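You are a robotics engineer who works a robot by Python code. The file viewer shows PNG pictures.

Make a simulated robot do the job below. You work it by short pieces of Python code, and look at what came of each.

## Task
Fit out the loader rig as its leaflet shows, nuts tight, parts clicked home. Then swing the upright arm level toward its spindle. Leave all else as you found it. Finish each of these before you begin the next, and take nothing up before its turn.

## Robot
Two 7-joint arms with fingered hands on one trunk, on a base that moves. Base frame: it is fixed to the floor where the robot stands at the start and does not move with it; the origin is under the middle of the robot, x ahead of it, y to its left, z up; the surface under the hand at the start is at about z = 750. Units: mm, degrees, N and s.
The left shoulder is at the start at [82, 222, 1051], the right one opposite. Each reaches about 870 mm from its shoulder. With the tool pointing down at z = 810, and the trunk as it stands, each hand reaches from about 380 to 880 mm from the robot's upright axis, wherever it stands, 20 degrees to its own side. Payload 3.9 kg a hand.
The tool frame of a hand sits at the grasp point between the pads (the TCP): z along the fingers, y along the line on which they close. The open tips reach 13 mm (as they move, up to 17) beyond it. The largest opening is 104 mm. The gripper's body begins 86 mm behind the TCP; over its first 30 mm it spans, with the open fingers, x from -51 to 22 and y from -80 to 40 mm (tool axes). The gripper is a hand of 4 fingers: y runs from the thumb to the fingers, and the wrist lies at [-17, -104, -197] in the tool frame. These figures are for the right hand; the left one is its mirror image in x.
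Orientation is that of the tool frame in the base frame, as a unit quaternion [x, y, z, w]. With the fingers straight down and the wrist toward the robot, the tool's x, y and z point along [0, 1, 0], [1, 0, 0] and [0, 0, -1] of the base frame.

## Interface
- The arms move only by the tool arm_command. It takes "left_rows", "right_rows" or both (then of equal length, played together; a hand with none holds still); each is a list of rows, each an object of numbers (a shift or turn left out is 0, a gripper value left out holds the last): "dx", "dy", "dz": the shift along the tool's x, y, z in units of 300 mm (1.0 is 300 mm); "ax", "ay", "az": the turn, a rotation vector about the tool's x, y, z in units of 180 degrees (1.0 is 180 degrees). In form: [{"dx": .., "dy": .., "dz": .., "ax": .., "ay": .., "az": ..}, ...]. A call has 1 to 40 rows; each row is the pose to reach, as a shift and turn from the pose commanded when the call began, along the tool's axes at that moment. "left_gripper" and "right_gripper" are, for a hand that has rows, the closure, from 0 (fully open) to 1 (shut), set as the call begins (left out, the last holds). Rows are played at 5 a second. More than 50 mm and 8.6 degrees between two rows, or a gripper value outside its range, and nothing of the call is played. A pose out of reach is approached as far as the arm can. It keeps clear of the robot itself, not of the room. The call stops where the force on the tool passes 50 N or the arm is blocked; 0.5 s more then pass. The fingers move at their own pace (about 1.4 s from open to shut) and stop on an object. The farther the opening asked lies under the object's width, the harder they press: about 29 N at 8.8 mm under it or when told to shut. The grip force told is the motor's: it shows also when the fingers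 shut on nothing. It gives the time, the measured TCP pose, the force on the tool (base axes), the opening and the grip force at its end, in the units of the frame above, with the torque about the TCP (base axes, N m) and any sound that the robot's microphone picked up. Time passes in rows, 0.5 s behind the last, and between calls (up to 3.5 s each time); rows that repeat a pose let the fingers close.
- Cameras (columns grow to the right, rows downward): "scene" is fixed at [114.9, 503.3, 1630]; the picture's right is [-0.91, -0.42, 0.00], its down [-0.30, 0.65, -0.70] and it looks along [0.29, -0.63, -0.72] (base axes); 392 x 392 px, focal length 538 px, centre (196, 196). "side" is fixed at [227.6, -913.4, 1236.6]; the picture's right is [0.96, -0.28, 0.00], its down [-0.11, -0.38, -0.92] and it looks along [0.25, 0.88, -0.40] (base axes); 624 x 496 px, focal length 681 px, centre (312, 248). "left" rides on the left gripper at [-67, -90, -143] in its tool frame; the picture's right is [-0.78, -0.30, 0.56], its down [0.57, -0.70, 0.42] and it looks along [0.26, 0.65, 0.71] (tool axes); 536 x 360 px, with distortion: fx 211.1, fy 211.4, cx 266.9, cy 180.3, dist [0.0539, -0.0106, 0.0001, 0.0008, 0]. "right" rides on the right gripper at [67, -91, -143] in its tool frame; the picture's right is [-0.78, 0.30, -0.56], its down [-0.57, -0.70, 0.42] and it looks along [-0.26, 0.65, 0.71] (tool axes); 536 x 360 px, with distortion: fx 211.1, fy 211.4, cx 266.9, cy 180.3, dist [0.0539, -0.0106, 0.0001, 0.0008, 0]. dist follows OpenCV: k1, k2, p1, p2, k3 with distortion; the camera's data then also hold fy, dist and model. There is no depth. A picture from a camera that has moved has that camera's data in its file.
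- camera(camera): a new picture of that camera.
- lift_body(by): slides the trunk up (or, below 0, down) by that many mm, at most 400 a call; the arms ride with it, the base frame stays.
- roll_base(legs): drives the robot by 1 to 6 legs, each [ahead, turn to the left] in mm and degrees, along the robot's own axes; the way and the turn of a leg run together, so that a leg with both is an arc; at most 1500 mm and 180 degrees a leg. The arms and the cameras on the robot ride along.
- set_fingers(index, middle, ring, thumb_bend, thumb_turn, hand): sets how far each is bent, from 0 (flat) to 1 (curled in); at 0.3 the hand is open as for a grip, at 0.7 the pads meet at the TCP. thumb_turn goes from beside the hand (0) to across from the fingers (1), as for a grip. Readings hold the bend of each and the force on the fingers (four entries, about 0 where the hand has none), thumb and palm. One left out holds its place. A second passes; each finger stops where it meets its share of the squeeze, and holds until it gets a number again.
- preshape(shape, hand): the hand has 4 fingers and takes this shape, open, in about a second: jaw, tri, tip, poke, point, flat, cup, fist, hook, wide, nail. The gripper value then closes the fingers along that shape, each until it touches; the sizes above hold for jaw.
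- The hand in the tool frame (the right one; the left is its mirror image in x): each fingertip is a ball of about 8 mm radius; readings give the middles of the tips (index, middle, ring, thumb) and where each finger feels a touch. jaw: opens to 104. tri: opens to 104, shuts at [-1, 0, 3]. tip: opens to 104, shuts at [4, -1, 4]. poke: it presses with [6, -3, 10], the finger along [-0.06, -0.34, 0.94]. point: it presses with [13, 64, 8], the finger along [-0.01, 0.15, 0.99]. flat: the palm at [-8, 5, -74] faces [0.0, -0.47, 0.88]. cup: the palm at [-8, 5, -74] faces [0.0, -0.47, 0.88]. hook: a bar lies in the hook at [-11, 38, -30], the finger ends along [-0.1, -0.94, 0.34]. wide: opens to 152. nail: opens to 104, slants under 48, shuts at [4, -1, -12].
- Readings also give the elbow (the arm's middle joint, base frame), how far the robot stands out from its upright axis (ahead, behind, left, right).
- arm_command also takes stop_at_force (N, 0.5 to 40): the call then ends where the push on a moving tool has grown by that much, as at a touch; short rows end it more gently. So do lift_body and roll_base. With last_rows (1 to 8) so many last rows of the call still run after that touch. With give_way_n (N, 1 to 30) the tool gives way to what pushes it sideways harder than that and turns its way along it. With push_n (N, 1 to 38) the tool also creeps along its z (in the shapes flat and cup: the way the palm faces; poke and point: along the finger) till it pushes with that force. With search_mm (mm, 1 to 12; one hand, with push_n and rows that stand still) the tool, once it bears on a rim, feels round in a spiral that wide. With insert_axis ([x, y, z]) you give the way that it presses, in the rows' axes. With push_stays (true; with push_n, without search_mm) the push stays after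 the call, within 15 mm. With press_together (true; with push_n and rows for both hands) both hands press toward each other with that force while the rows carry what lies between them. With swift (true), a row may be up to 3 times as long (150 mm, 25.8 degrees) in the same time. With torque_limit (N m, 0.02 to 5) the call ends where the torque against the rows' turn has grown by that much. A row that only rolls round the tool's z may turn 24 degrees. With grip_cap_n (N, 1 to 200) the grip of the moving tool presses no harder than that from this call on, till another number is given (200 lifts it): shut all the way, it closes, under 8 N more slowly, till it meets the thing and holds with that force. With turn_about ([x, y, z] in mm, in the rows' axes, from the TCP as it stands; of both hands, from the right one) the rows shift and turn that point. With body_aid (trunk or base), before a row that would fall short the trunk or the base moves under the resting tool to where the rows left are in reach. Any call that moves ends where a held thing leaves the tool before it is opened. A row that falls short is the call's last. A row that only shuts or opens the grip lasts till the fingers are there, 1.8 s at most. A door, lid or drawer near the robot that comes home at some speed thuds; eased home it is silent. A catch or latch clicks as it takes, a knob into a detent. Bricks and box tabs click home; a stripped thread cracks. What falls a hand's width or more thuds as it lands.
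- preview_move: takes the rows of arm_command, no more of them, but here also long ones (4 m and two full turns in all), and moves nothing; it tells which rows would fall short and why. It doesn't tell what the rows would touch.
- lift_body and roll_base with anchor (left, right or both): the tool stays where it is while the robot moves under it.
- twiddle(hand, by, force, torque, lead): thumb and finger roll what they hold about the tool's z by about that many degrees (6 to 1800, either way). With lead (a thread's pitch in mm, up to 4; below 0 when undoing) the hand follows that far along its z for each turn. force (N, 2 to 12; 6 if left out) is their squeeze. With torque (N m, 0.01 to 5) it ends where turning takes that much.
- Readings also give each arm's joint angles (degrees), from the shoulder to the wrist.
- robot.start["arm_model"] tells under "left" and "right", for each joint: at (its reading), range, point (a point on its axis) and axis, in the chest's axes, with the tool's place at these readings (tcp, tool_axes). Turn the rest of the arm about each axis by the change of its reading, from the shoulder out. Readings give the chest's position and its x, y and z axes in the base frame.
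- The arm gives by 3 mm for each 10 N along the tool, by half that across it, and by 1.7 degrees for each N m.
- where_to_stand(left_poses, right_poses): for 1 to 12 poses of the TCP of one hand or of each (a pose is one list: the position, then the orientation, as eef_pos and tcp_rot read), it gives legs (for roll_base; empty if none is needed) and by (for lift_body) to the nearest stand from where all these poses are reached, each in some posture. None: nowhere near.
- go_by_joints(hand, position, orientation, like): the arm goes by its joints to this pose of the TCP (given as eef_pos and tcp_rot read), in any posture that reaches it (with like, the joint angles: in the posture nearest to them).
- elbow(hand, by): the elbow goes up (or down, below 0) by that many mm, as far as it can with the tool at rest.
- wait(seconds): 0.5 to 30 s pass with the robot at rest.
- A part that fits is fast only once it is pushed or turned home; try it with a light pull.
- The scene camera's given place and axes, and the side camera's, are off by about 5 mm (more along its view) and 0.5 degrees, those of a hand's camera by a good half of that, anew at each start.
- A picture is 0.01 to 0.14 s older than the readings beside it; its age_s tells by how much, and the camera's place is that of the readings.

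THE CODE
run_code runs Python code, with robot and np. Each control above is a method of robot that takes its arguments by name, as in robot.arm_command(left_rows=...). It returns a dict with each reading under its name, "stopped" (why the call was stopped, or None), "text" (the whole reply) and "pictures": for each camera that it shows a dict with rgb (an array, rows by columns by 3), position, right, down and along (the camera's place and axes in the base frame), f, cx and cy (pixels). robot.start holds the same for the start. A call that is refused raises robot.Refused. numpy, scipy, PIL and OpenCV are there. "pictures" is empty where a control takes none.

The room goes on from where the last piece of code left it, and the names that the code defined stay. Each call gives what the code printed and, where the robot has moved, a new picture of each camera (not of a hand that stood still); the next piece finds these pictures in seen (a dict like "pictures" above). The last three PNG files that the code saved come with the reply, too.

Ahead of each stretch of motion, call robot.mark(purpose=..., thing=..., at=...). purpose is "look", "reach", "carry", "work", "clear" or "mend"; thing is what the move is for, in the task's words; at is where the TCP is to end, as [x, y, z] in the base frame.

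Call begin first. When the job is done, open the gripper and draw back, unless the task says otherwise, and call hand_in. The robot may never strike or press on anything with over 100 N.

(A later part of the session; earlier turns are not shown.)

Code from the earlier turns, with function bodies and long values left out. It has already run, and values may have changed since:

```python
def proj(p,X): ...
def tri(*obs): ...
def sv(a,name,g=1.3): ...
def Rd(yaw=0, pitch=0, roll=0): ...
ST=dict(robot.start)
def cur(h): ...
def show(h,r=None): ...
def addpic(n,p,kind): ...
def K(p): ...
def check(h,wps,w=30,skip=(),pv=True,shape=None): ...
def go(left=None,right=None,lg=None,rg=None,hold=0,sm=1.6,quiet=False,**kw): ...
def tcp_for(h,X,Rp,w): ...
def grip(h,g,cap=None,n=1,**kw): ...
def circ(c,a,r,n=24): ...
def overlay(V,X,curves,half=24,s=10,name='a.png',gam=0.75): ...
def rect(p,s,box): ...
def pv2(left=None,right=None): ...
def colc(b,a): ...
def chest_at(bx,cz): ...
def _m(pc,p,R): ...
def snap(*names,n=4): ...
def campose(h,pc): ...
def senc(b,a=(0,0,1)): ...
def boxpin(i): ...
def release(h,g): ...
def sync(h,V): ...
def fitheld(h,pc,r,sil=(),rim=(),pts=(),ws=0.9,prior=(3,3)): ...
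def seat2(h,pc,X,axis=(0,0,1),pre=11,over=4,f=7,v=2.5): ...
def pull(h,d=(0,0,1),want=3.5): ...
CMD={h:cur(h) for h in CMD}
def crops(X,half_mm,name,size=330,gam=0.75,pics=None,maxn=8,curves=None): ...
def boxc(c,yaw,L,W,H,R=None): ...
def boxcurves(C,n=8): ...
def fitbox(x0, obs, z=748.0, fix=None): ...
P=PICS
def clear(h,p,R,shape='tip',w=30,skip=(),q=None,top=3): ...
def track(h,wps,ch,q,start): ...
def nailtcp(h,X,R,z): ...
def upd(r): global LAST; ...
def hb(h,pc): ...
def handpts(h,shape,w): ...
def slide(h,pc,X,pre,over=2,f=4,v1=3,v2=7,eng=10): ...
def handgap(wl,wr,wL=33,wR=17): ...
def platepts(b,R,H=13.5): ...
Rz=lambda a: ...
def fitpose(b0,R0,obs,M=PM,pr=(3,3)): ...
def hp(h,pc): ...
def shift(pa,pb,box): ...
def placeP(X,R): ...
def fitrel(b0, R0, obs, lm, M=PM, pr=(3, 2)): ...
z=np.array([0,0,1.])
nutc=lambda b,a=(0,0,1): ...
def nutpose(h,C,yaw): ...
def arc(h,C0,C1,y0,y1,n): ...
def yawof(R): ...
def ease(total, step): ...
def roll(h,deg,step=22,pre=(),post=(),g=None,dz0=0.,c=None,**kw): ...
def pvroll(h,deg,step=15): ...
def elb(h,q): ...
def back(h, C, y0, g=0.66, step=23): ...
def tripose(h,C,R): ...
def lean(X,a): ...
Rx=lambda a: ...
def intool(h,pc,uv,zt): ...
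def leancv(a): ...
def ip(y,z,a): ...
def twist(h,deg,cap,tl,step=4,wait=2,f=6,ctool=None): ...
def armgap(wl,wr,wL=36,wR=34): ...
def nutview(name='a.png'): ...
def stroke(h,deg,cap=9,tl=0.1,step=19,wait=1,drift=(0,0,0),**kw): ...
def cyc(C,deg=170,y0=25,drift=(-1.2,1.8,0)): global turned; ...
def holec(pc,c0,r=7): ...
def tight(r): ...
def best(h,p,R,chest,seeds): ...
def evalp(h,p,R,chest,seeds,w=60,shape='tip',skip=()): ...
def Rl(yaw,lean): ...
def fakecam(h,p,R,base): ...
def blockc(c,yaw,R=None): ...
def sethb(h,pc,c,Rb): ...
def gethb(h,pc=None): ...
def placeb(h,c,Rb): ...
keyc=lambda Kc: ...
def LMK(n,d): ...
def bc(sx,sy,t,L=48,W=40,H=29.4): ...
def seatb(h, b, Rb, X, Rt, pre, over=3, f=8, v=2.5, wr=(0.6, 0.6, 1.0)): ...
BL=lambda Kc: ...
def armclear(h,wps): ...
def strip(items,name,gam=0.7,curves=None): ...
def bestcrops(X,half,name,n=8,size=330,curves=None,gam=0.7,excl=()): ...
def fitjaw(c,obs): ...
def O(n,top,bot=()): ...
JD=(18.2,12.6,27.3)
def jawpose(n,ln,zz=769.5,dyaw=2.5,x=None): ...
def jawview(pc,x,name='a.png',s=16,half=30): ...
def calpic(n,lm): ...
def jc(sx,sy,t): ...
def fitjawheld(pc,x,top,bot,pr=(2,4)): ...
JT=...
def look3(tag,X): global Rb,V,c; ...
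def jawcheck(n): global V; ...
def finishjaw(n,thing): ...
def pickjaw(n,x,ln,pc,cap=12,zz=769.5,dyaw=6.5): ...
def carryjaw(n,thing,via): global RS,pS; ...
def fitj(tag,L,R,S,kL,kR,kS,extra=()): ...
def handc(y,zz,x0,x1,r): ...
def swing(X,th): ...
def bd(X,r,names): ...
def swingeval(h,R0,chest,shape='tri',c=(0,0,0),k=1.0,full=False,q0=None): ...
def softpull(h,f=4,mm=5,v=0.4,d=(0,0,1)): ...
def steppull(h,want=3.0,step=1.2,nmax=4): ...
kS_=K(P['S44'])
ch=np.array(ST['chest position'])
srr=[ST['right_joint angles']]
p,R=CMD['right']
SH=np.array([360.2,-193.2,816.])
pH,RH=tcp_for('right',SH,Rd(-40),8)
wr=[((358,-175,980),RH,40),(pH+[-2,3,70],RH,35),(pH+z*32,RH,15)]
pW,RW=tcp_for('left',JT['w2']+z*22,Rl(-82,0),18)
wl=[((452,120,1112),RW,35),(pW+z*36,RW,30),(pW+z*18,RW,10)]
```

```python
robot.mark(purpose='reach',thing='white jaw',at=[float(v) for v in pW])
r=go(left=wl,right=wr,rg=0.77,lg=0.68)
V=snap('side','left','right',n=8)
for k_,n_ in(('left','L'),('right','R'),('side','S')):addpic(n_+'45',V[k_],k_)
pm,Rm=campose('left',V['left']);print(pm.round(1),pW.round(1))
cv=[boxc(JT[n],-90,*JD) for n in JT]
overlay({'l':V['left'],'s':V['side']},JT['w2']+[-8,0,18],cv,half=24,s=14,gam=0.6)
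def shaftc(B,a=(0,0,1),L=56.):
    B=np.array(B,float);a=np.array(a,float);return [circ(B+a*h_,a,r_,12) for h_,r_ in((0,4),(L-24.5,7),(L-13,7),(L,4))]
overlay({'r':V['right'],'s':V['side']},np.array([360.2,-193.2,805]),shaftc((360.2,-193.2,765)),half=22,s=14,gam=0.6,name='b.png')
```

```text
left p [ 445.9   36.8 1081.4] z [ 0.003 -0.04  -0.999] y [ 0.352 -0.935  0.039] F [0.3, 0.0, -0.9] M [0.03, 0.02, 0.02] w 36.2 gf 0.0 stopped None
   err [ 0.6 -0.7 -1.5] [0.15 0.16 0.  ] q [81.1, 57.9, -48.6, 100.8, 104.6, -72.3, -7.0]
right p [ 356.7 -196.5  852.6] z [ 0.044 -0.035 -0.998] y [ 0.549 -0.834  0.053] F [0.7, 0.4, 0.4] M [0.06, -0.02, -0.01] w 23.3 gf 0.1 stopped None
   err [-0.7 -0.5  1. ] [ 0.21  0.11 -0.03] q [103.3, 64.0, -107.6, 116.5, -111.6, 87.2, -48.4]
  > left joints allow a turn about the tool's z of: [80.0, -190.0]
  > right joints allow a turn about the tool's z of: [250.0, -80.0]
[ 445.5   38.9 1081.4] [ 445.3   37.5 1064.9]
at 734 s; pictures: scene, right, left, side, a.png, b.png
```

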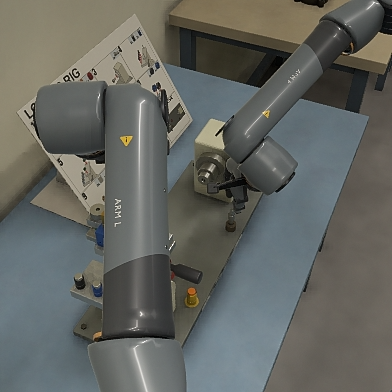

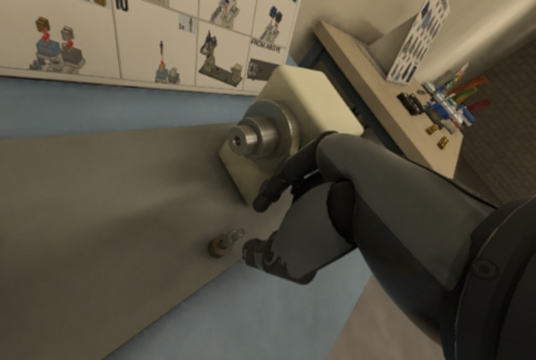

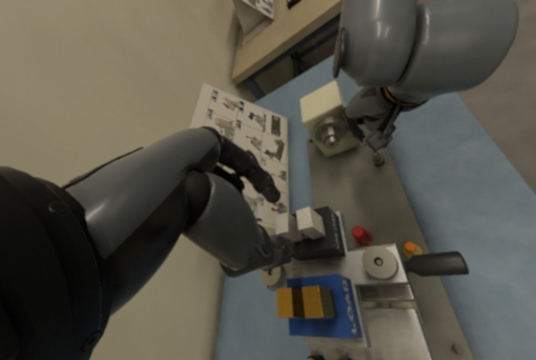

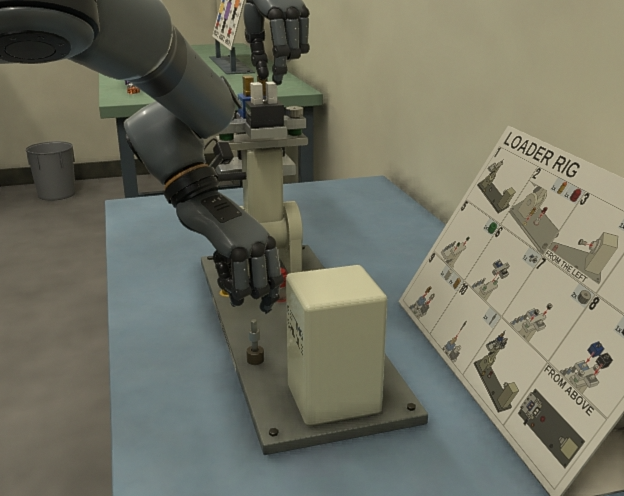

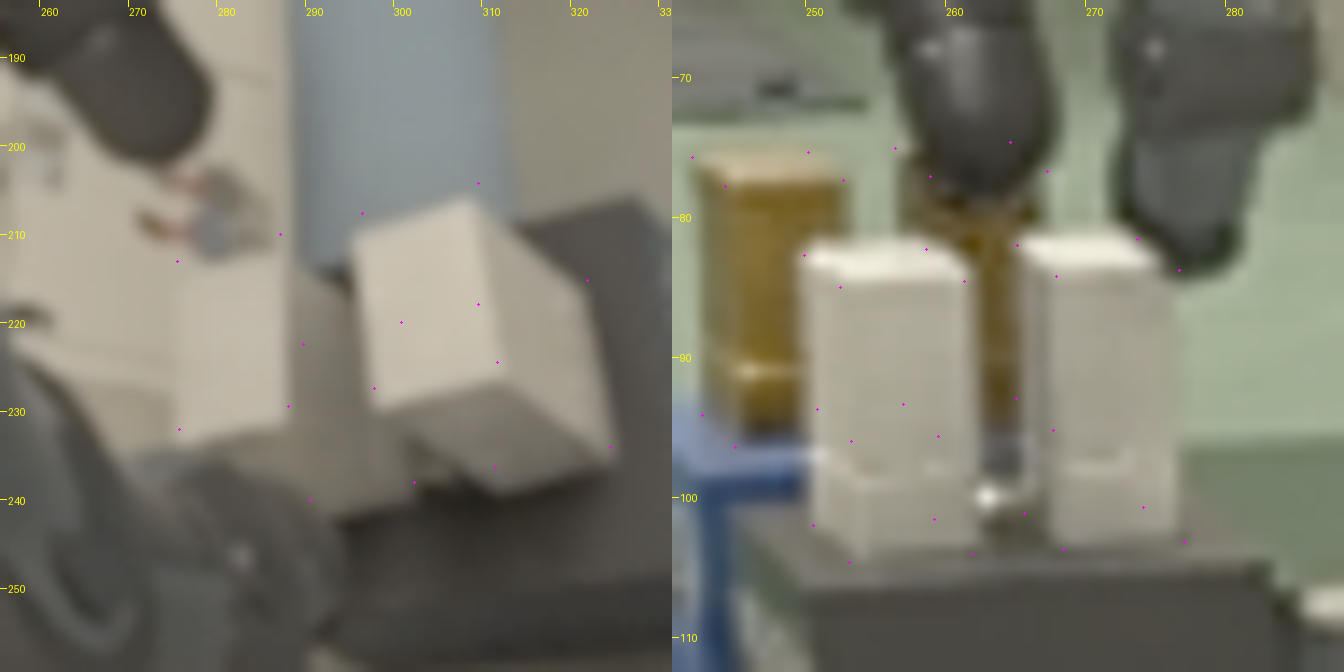

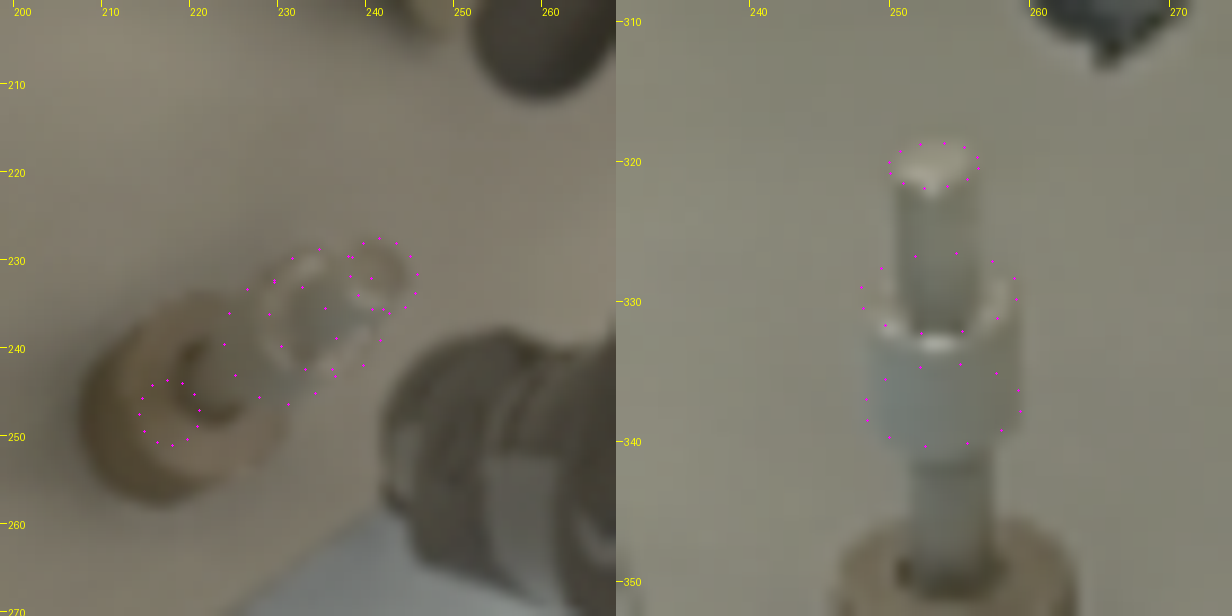

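```python
print(cur('left'),cur('right'))
print(pW,RW,yawof(RW))
```

```text
(array([ 445.9,   36.8, 1081.4]), Rotation.from_matrix(array([[ 0.9359549 ,  0.35210517,  0.00322174],
                            [ 0.35194529, -0.93516345, -0.04004793],
                            [-0.01108823,  0.03861693, -0.99919257]]))) (array([ 356.7, -196.5,  852.6]), Rotation.from_matrix(array([[ 0.83490156,  0.54865234,  0.04381778],
                            [ 0.55012299, -0.83435606, -0.03485201],
                            [ 0.01743799,  0.05320316, -0.99843144]])))
[ 445.27876347   37.52978702 1064.85096999] Rotation.from_matrix(array([[ 0.9359881 ,  0.35198075,  0.00598619],
                            [ 0.35190627, -0.93506563, -0.04259399],
                            [-0.00939478,  0.04197404, -0.99907453]])) -69.37247929382829
at 734 s; pictures: none, as the robot has not moved
```

```python
V=snap('side','scene','left','right')
from PIL import Image
ims=[Image.fromarray(V[k]['rgb']) for k in ('side','scene')]
W=sum(i.width for i in ims)*2;im=Image.new('RGB',(W,992));x=0
for i in ims: im.paste(i.resize((i.width*2,i.height*2),Image.LANCZOS),(x,0));x+=i.width*2
im.save('a.png')
ims=[Image.fromarray(V[k]['rgb']) for k in ('left','right')]
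W=sum(i.width for i in ims)*2;im=Image.new('RGB',(W,720));x=0
for i in ims: im.paste(i.resize((i.width*2,i.height*2),Image.LANCZOS),(x,0));x+=i.width*2
im.save('b.png')
print(list(P.keys())[:200])
print(ST.keys())
```

```text
['S', 'C', 'L0', 'L1', 'R0', 'R1', 'L2', 'L3', 'L5', 'L6', 'R2', 'R3', 'R4', 'L7', 'R5', 'L8', 'L9', 'R6', 'L10', 'R7', 'L11', 'L12', 'L13', 'L14', 'R8', 'L15', 'R9', 'L16', 'R10', 'L17', 'R11', 'L18', 'R12', 'C2', 'S2', 'C3', 'S3', 'L19', 'L20', 'S4', 'R13', 'C4', 'RN0', 'RN1', 'S5', 'L21', 'R14', 'L22', 'L23', 'L24', 'R15', 'S6', 'L25', 'S7', 'R16', 'L26', 'L27', 'R17', 'S8', 'C5', 'L28', 'S9', 'R18', 'C6', 'L29', 'L30', 'R30', 'S30', 'L31', 'S31', 'R31', 'L32', 'L33', 'R33', 'S33', 'L34', 'S34', 'R34', 'L35', 'L36', 'R36', 'S36', 'L37', 'S37', 'R37', 'L38', 'L39', 'R39', 'S39', 'L40', 'R40', 'S40', 'S41', 'R41', 'L42', 'R42', 'S42', 'L43', 'R43', 'S43', 'L44', 'R44', 'S44', 'L45', 'R45', 'S45']
dict_keys(['stopped', 'text', 'clock', 'left_eef_pos', 'left_tcp_rot', 'left_force', 'left_moment', 'left_gripper_width', 'left_grip_force', 'left_shape', 'left_bend', 'left_finger forces', 'left_fingertips', 'left_joint angles', 'left_elbow', 'right_eef_pos', 'right_tcp_rot', 'right_force', 'right_moment', 'right_gripper_width', 'right_grip_force', 'right_shape', 'right_bend', 'right_finger forces', 'right_fingertips', 'right_joint angles', 'right_elbow', 'trunk travel left (down, up)', 'robot x, y, heading', 'stands out', 'chest position', 'chest axes', 'pictures', 'arm_model', "left joints allow a turn about the tool's z of", 'left_mean force', 'left_touch', 'right_mean force', 'heard', 'stopped in row 9 (left hand)', "right joints allow a turn about the tool's z of", 'right_touch', 'stopped in row 4 (right hand)', 'stopped in row 1 (left hand)', 'stopped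 in row 4 (left hand)', 'stopped in row 6 (left hand)', 'the left tool went since the first touch', 'stopped in row 3 (left hand)', 'stopped in row 10 (left hand)', 'stopped in row 8 (left hand)', 'stopped in row 12 (left hand)', 'fingers rolled', 'strokes', 'right hand out of reach, approached as far as the arm can', 'stopped in row 8 (right hand)', 'stopped in row 11 (left hand)', 'stopped in row 14 (left hand)', 'stopped in row 11 (right hand)'])
at 734 s; pictures: none, as the robot has not moved
```

```python
import os
print(os.getcwd(),os.listdir('.')[:50])
im.save('b.png')
```

```text
/workdir/runs/start0 ['now.json', '.link', '.new', 'a.png', '.mark', 'c.png', '.shown', 'printed.txt', 'pics', 'b.png']
at 734 s; pictures: none, as the robot has not moved
```

View /workdir/runs/start0/a.png

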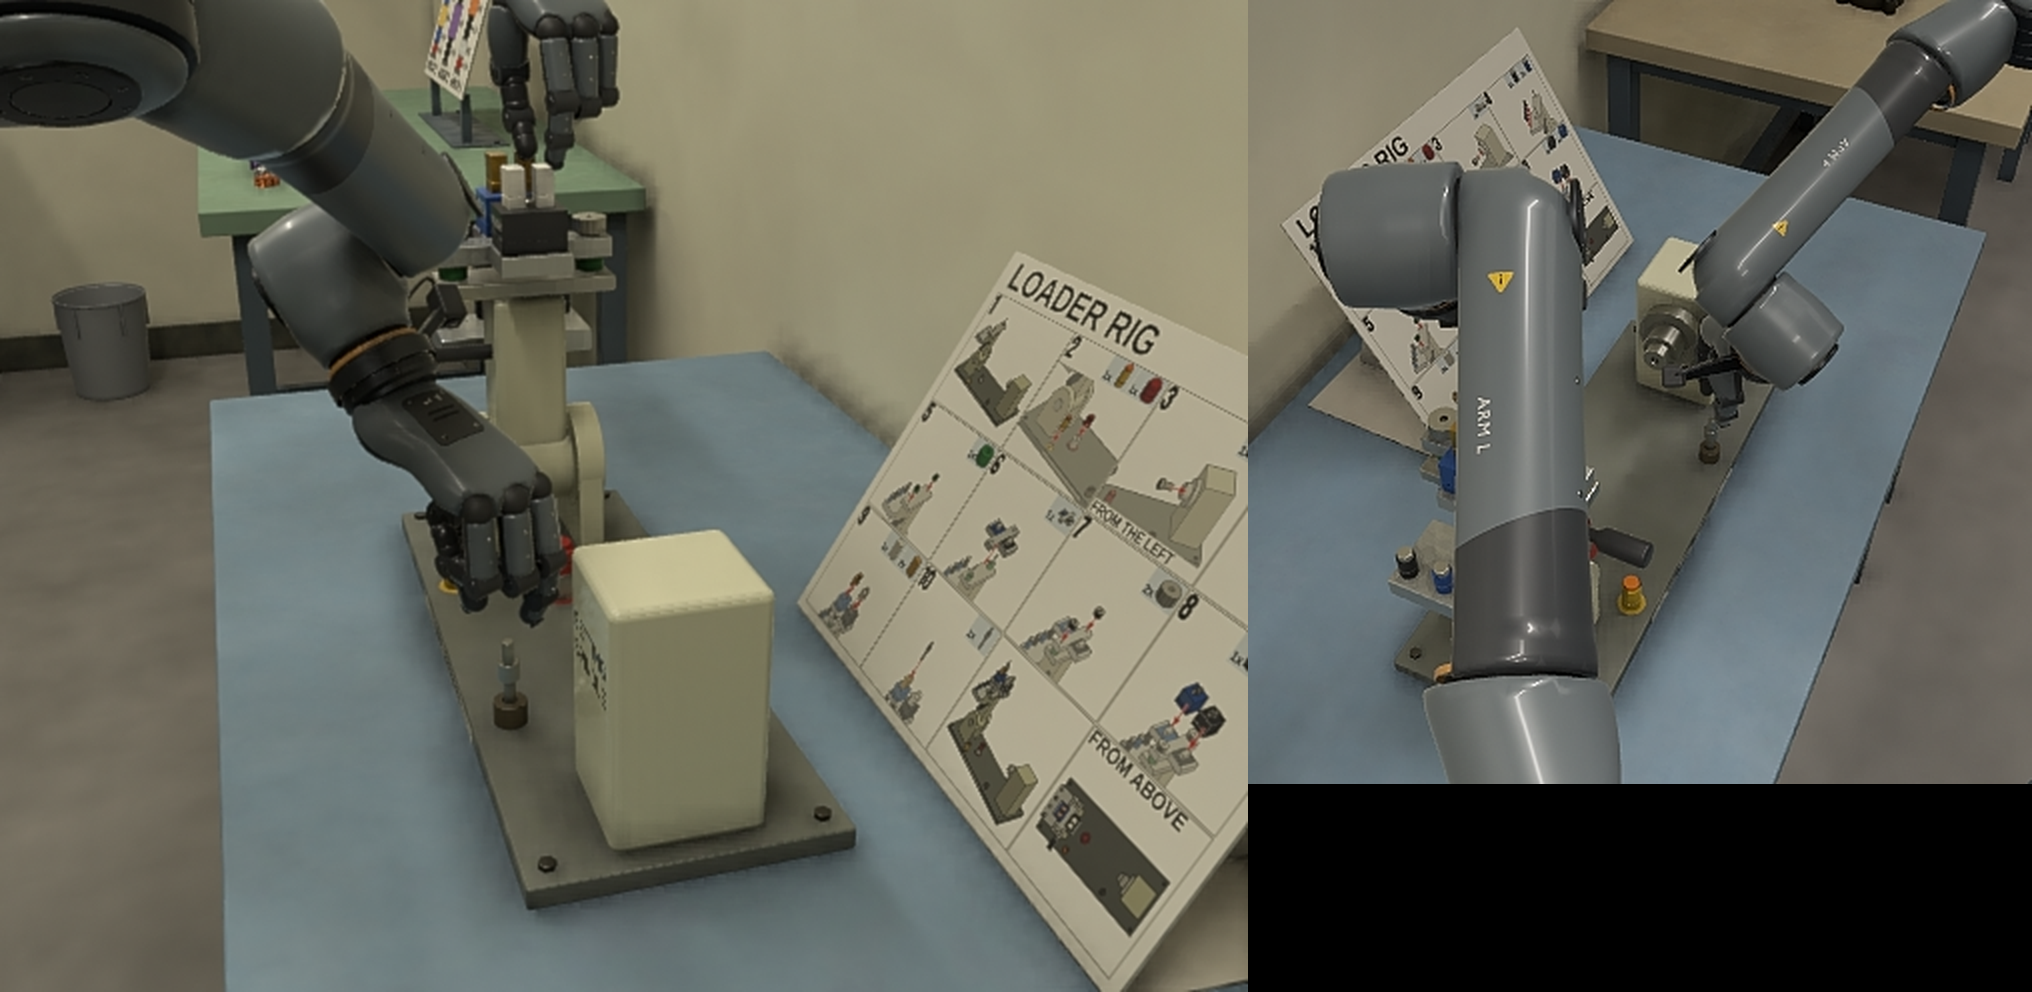

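View /workdir/runs/start0/b.png

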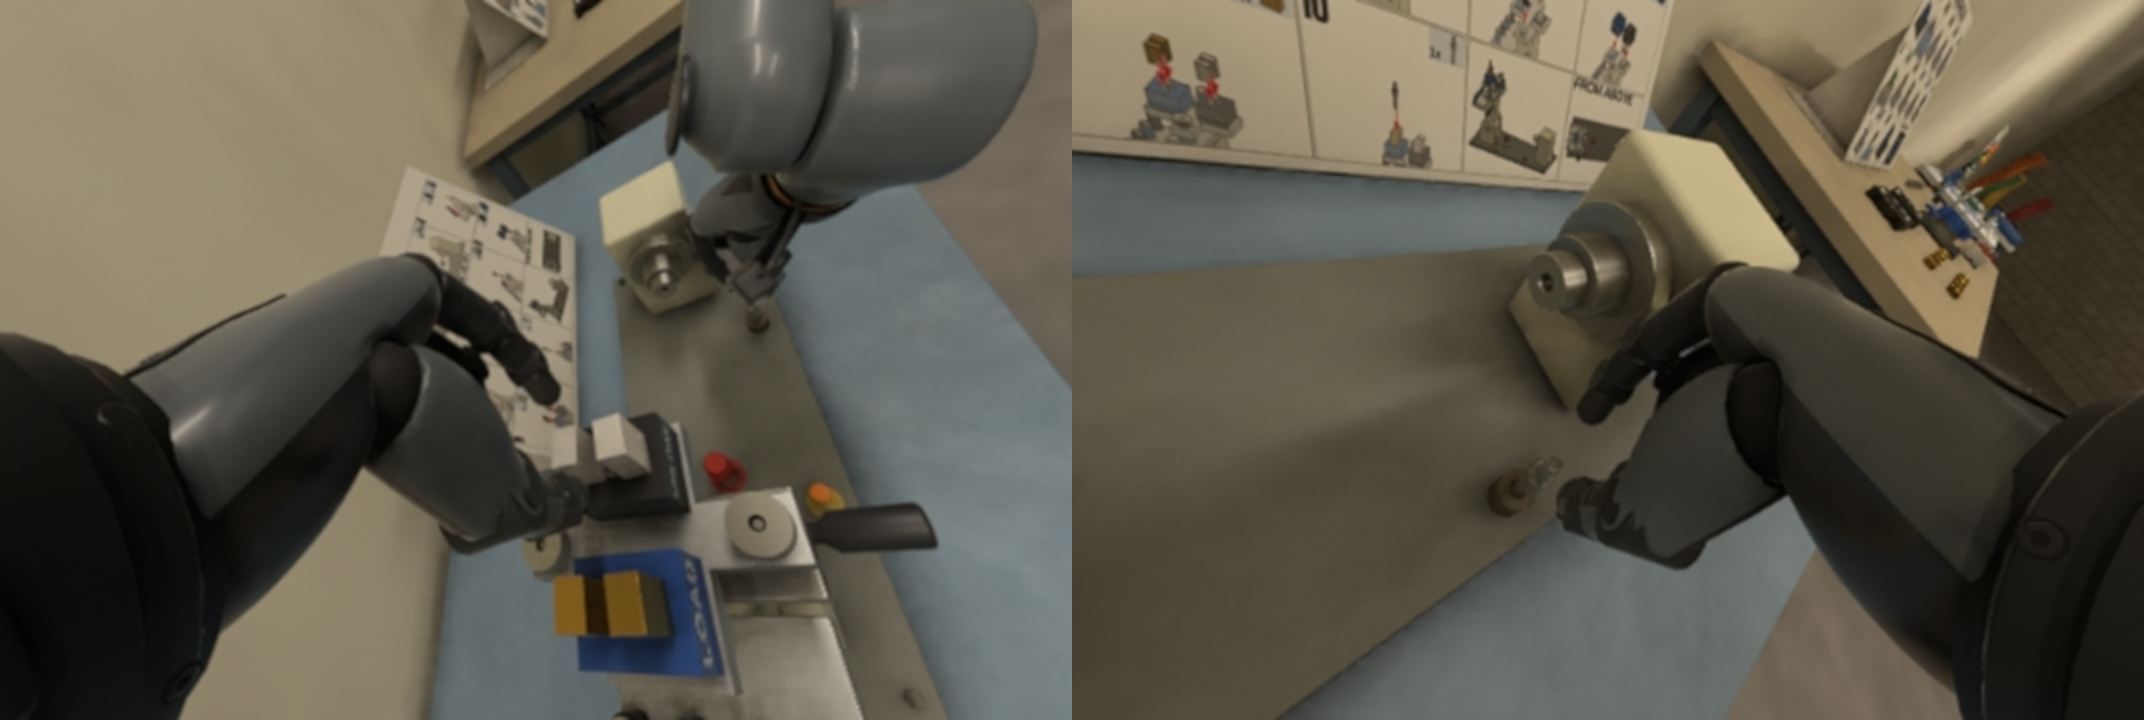

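```python
print(CMD['left'][0],cur('left')[0])
P['S46']=P.get('S46') or V['side']
robot.mark(purpose='reach',thing='far white jaw',at=[445.3,37.5,1064.9])
r=go(left=[(pW+np.array([0.3,0.3,0]),RW,8)],stop_at_force=6)
V=snap('side','left')
strip([(V['side'],(225,40,305,136),8),(V['left'],(220,160,360,290),6)],'a.png')
print(ST['left_force'],ST['left_finger forces'])
```

```text
[ 445.52725808   37.23787221 1082.270582  ] [ 445.9   36.8 1081.4]
left p [ 444.7   38.5 1064.1] z [ 0.003 -0.04  -0.999] y [ 0.352 -0.935  0.039] F [0.3, -0.1, 0.8] M [0.01, 0.03, 0.0] w 36.2 gf 0.1 stopped None
   err [-0.9  0.7 -0.8] [0.15 0.16 0.  ] q [80.3, 59.0, -50.4, 102.3, 104.5, -69.9, -7.3]
  > left joints allow a turn about the tool's z of: [80.0, -190.0]
[0.3, -0.1, 0.8] [0.0, 0.0, 0.0, 0.0, 0.0, 0.0]
at 735 s; pictures: scene, left, side, a.png
```

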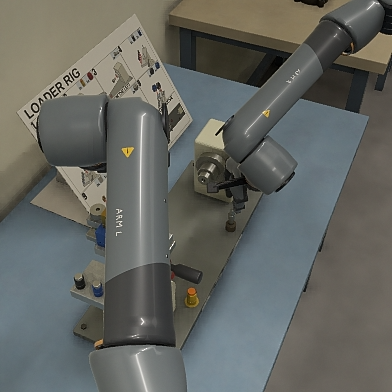

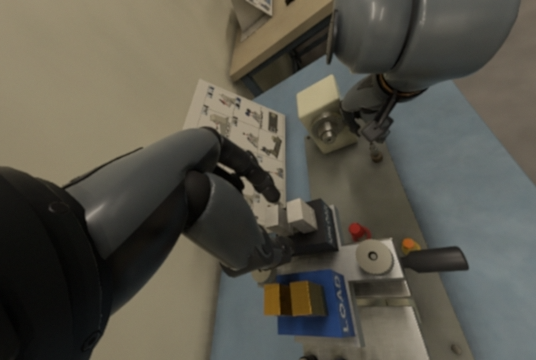

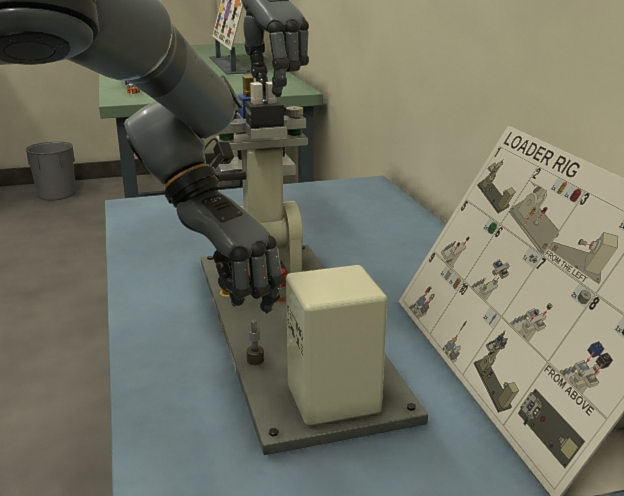

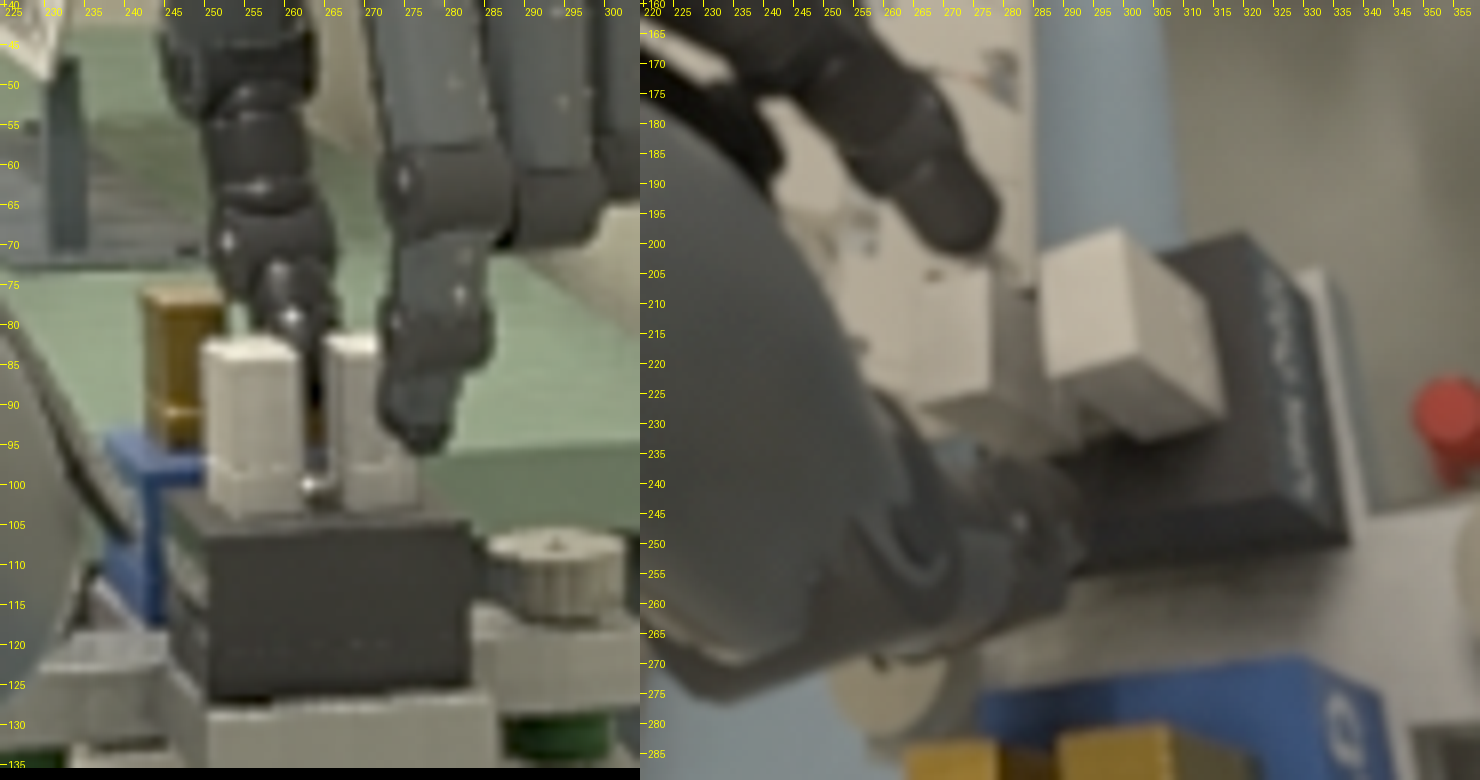

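```python
P['S47']=V['side']
robot.mark(purpose='work',thing='far white jaw (light check pull)',at=[445.3,37.5,1067.5])
r=grip('left',1.0,cap=4,n=4)
print(r.get('left_mean force'),r.get('heard'))
V=snap('side','left')
strip([(V['side'],(225,40,305,136),8),(V['left'],(220,160,360,290),6)],'a.png')
```

```text
left p [ 444.3   37.4 1065.5] z [ 0.003 -0.04  -0.999] y [ 0.352 -0.935  0.039] F [-0.8, -0.7, -0.1] M [-0.04, 0.0, -0.02] w 11.7 gf 4.1 stopped None
   tips [[-8.1, 13.0, 4.8], [11.1, -3.2, -52.1], [30.1, -6.0, -60.0], [0.1, -16.9, 3.5]] ff [4.4, 0.0, 0.0, 0.1, 3.2, 0.0]
  > left joints allow a turn about the tool's z of: [80.0, -190.0]
[-0.01, -0.69, 0.08] None
at 737 s; pictures: scene, left, side, a.png
```

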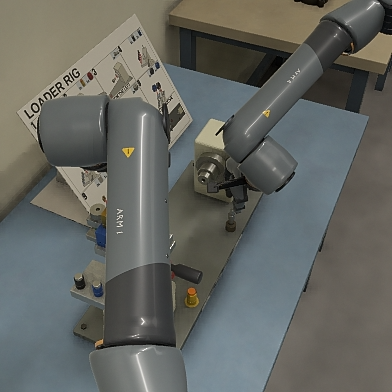

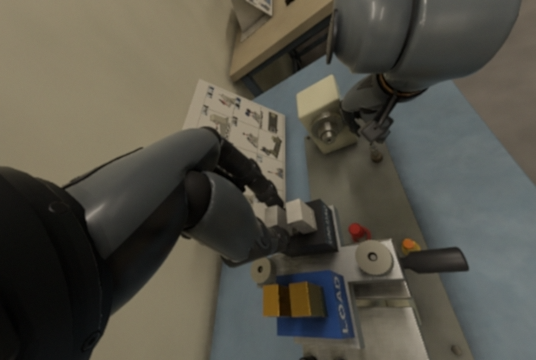

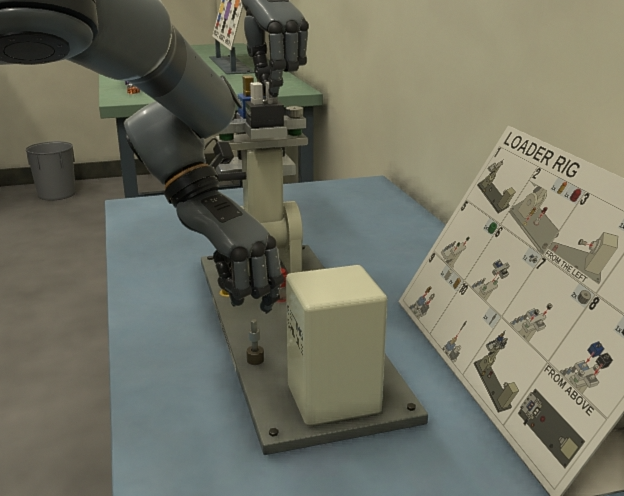

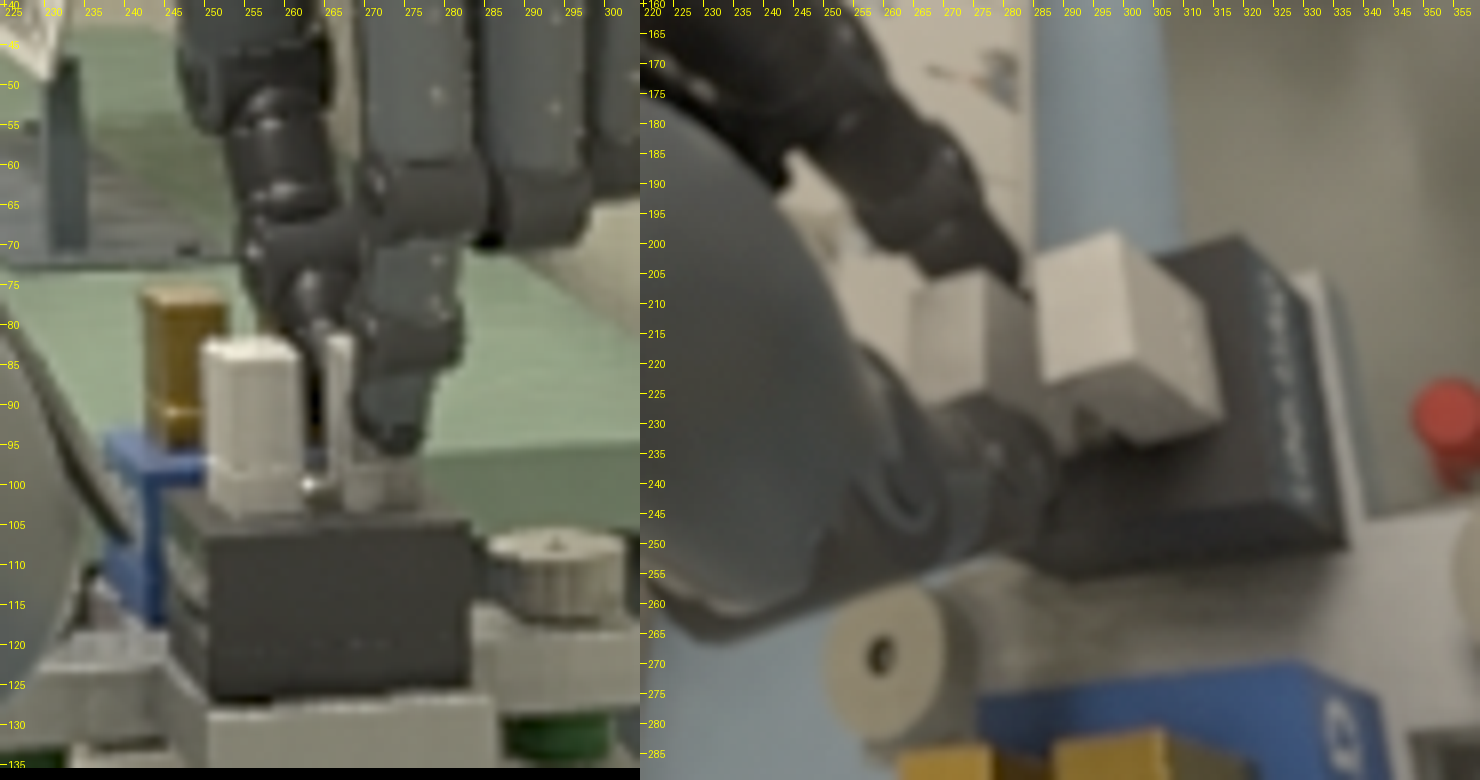

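```python
P['S48']=V['side'];P['L48']=V['left']
f=steppull('left',1.3,1.0,3)
V=snap('side','left')
strip([(P['S48'],(235,60,295,136),9),(V['side'],(235,60,295,136),9),(V['left'],(240,180,340,270),7)],'a.png')
print(ST['left_finger forces'],ST['left_gripper_width'])
```

```text
0 mean F [-0.16, -1.85, 0.45] moved [-0.1  0.3  0.4] None
1 mean F [-1.26, -1.69, -1.22] moved [ 0.9  0.6 -0.4] None
2 mean F [-0.59, -2.0, -2.26] moved [0.8 0.8 0.1] None
[4.6, 0.0, 0.0, 0.1, 2.5, 0.0] 11.3
at 739 s; pictures: scene, side, a.png
```

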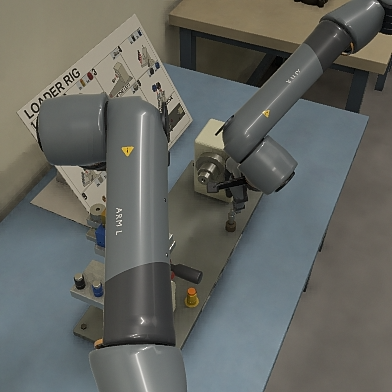

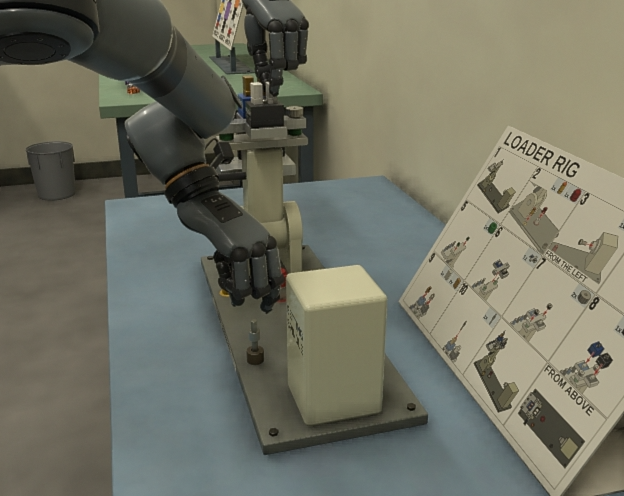

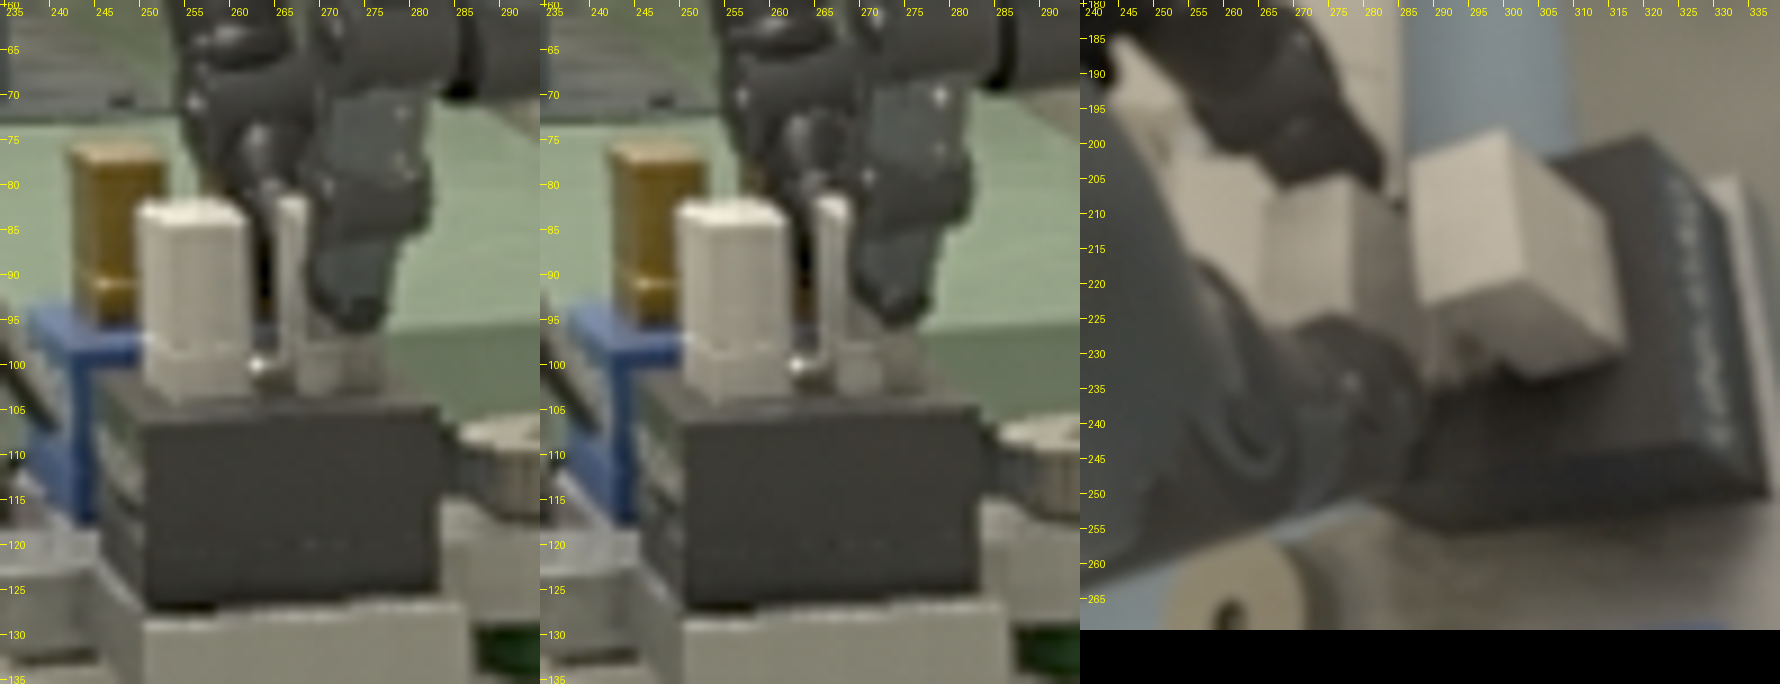

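```python
robot.mark(purpose='reach',thing='near white jaw',at=[423.3,37.2,1064.5])
pc,Rc=CMD['left'];print(pc)
grip('left',0.68)
p1=np.array([pc[0]-22.0,pc[1]-0.6,pc[2]-3.0])
r=go(left=[(p1,RW,8)],stop_at_force=4)
V=snap('side','left')
strip([(V['side'],(225,40,305,136),8),(V['left'],(220,160,360,290),6)],'a.png')
print(ST['left_force'],ST['left_finger forces'])
```

```text
[ 445.22725808   38.09787221 1067.550582  ]
left p [ 445.    37.5 1067.3] z [ 0.008 -0.041 -0.999] y [ 0.354 -0.934  0.041] F [0.0, 1.0, -0.4] M [-0.01, 0.0, 0.03] w 31.3 gf 0.1 stopped None
   tips [[-9.0, 24.8, 4.8], [11.0, -3.9, -46.2], [30.1, -7.1, -55.3], [0.6, -25.4, 2.7]] ff [0.0, 0.0, 0.0, 0.0, 0.0, 0.0]
  > left joints allow a turn about the tool's z of: [80.0, -190.0]
left p [ 422.9   38.4 1064.5] z [ 0.008 -0.041 -0.999] y [ 0.354 -0.934  0.041] F [0.4, 0.0, -0.3] M [-0.02, -0.02, 0.01] w 31.3 gf 0.1 stopped None
   err [-0.3  0.9 -0.1] [ 0.07 -0.08  0.14] q [79.1, 61.6, -49.3, 107.7, 104.5, -69.2, -4.3]
  > left joints allow a turn about the tool's z of: [100.0, -200.0]
[0.4, 0.0, -0.3] [0.1, 0.0, 0.0, 0.0, 0.0, 0.0]
at 742 s; pictures: scene, left, side, a.png
```

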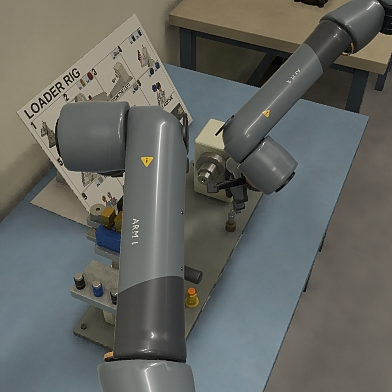

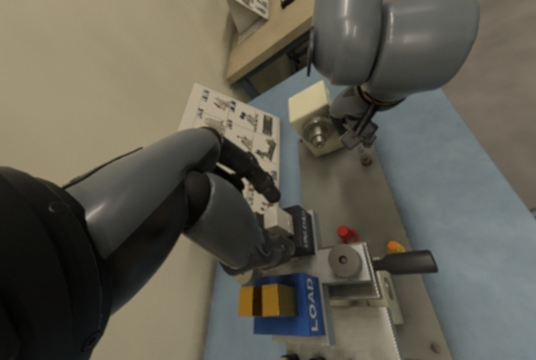

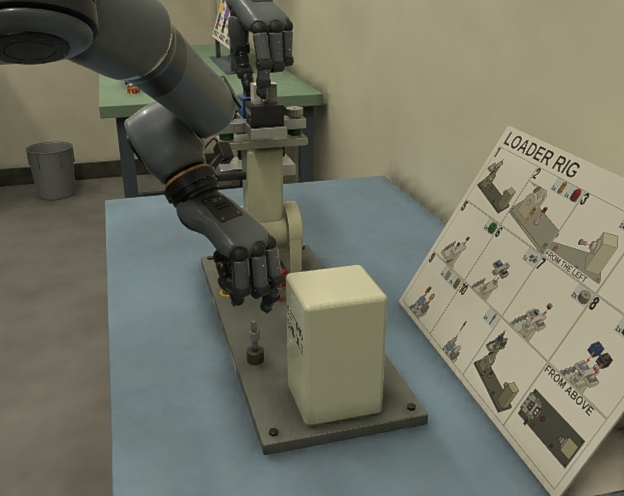

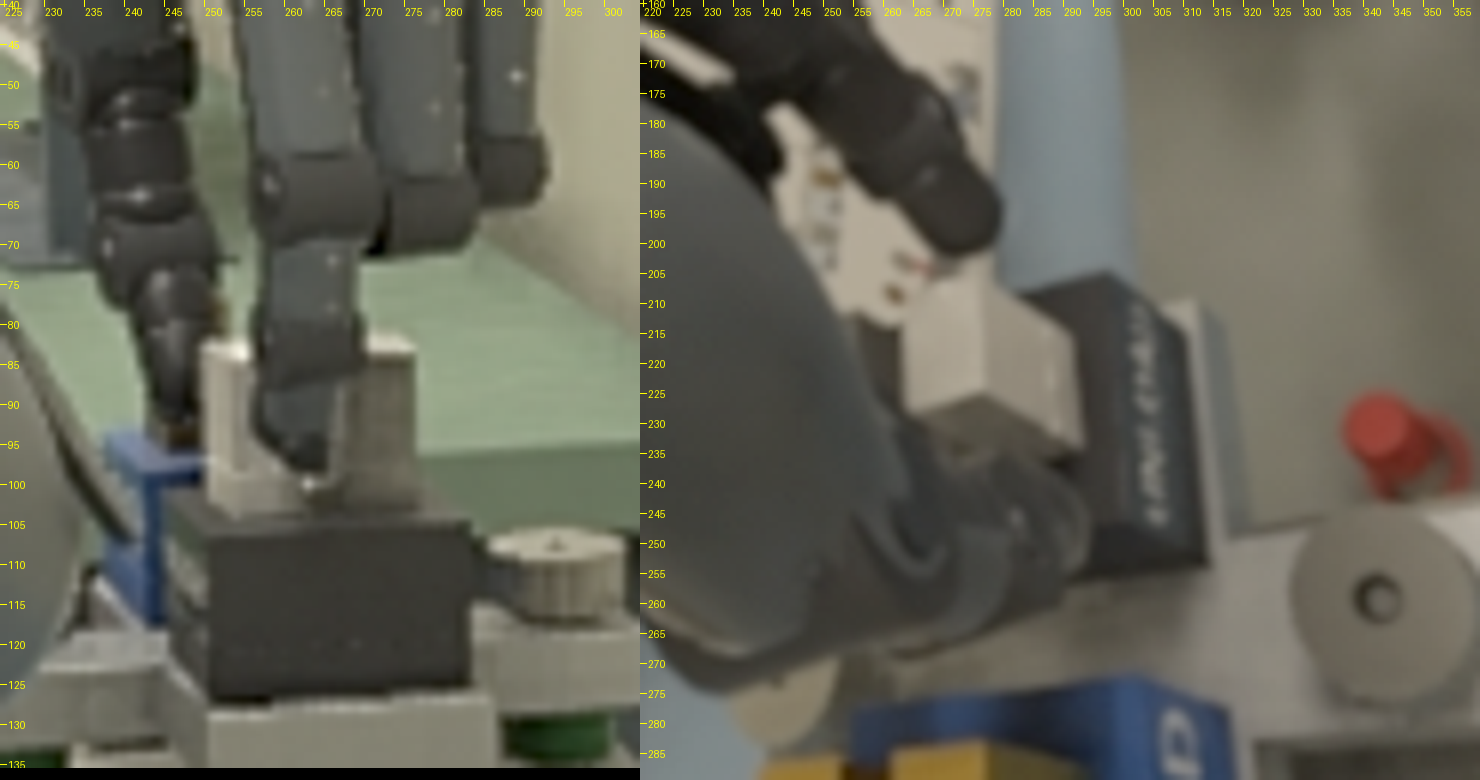

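```python
P['S49']=V['side']
robot.mark(purpose='work',thing='near white jaw (light check pull)',at=[423.2,37.5,1067])
r=grip('left',1.0,cap=3.5,n=4)
print(r.get('left_mean force'),r.get('heard'))
V=snap('side','left');P['S50']=V['side']
strip([(V['side'],(225,40,305,136),8),(V['left'],(220,160,360,290),6)],'a.png')
```

```text
left p [ 422.4   37.6 1064.6] z [ 0.008 -0.041 -0.999] y [ 0.354 -0.934  0.041] F [0.0, -2.5, -0.1] M [-0.06, -0.03, -0.01] w 10.0 gf 3.4 stopped None
   tips [[-7.6, 11.8, 4.8], [10.6, -2.7, -53.4], [30.0, -6.1, -60.5], [-0.1, -16.4, 3.3]] ff [5.2, 0.0, 0.0, 0.0, 2.8, 0.1]
  > left joints allow a turn about the tool's z of: [100.0, -200.0]
[0.56, -1.15, 0.25] None
at 744 s; pictures: scene, left, side, a.png
```

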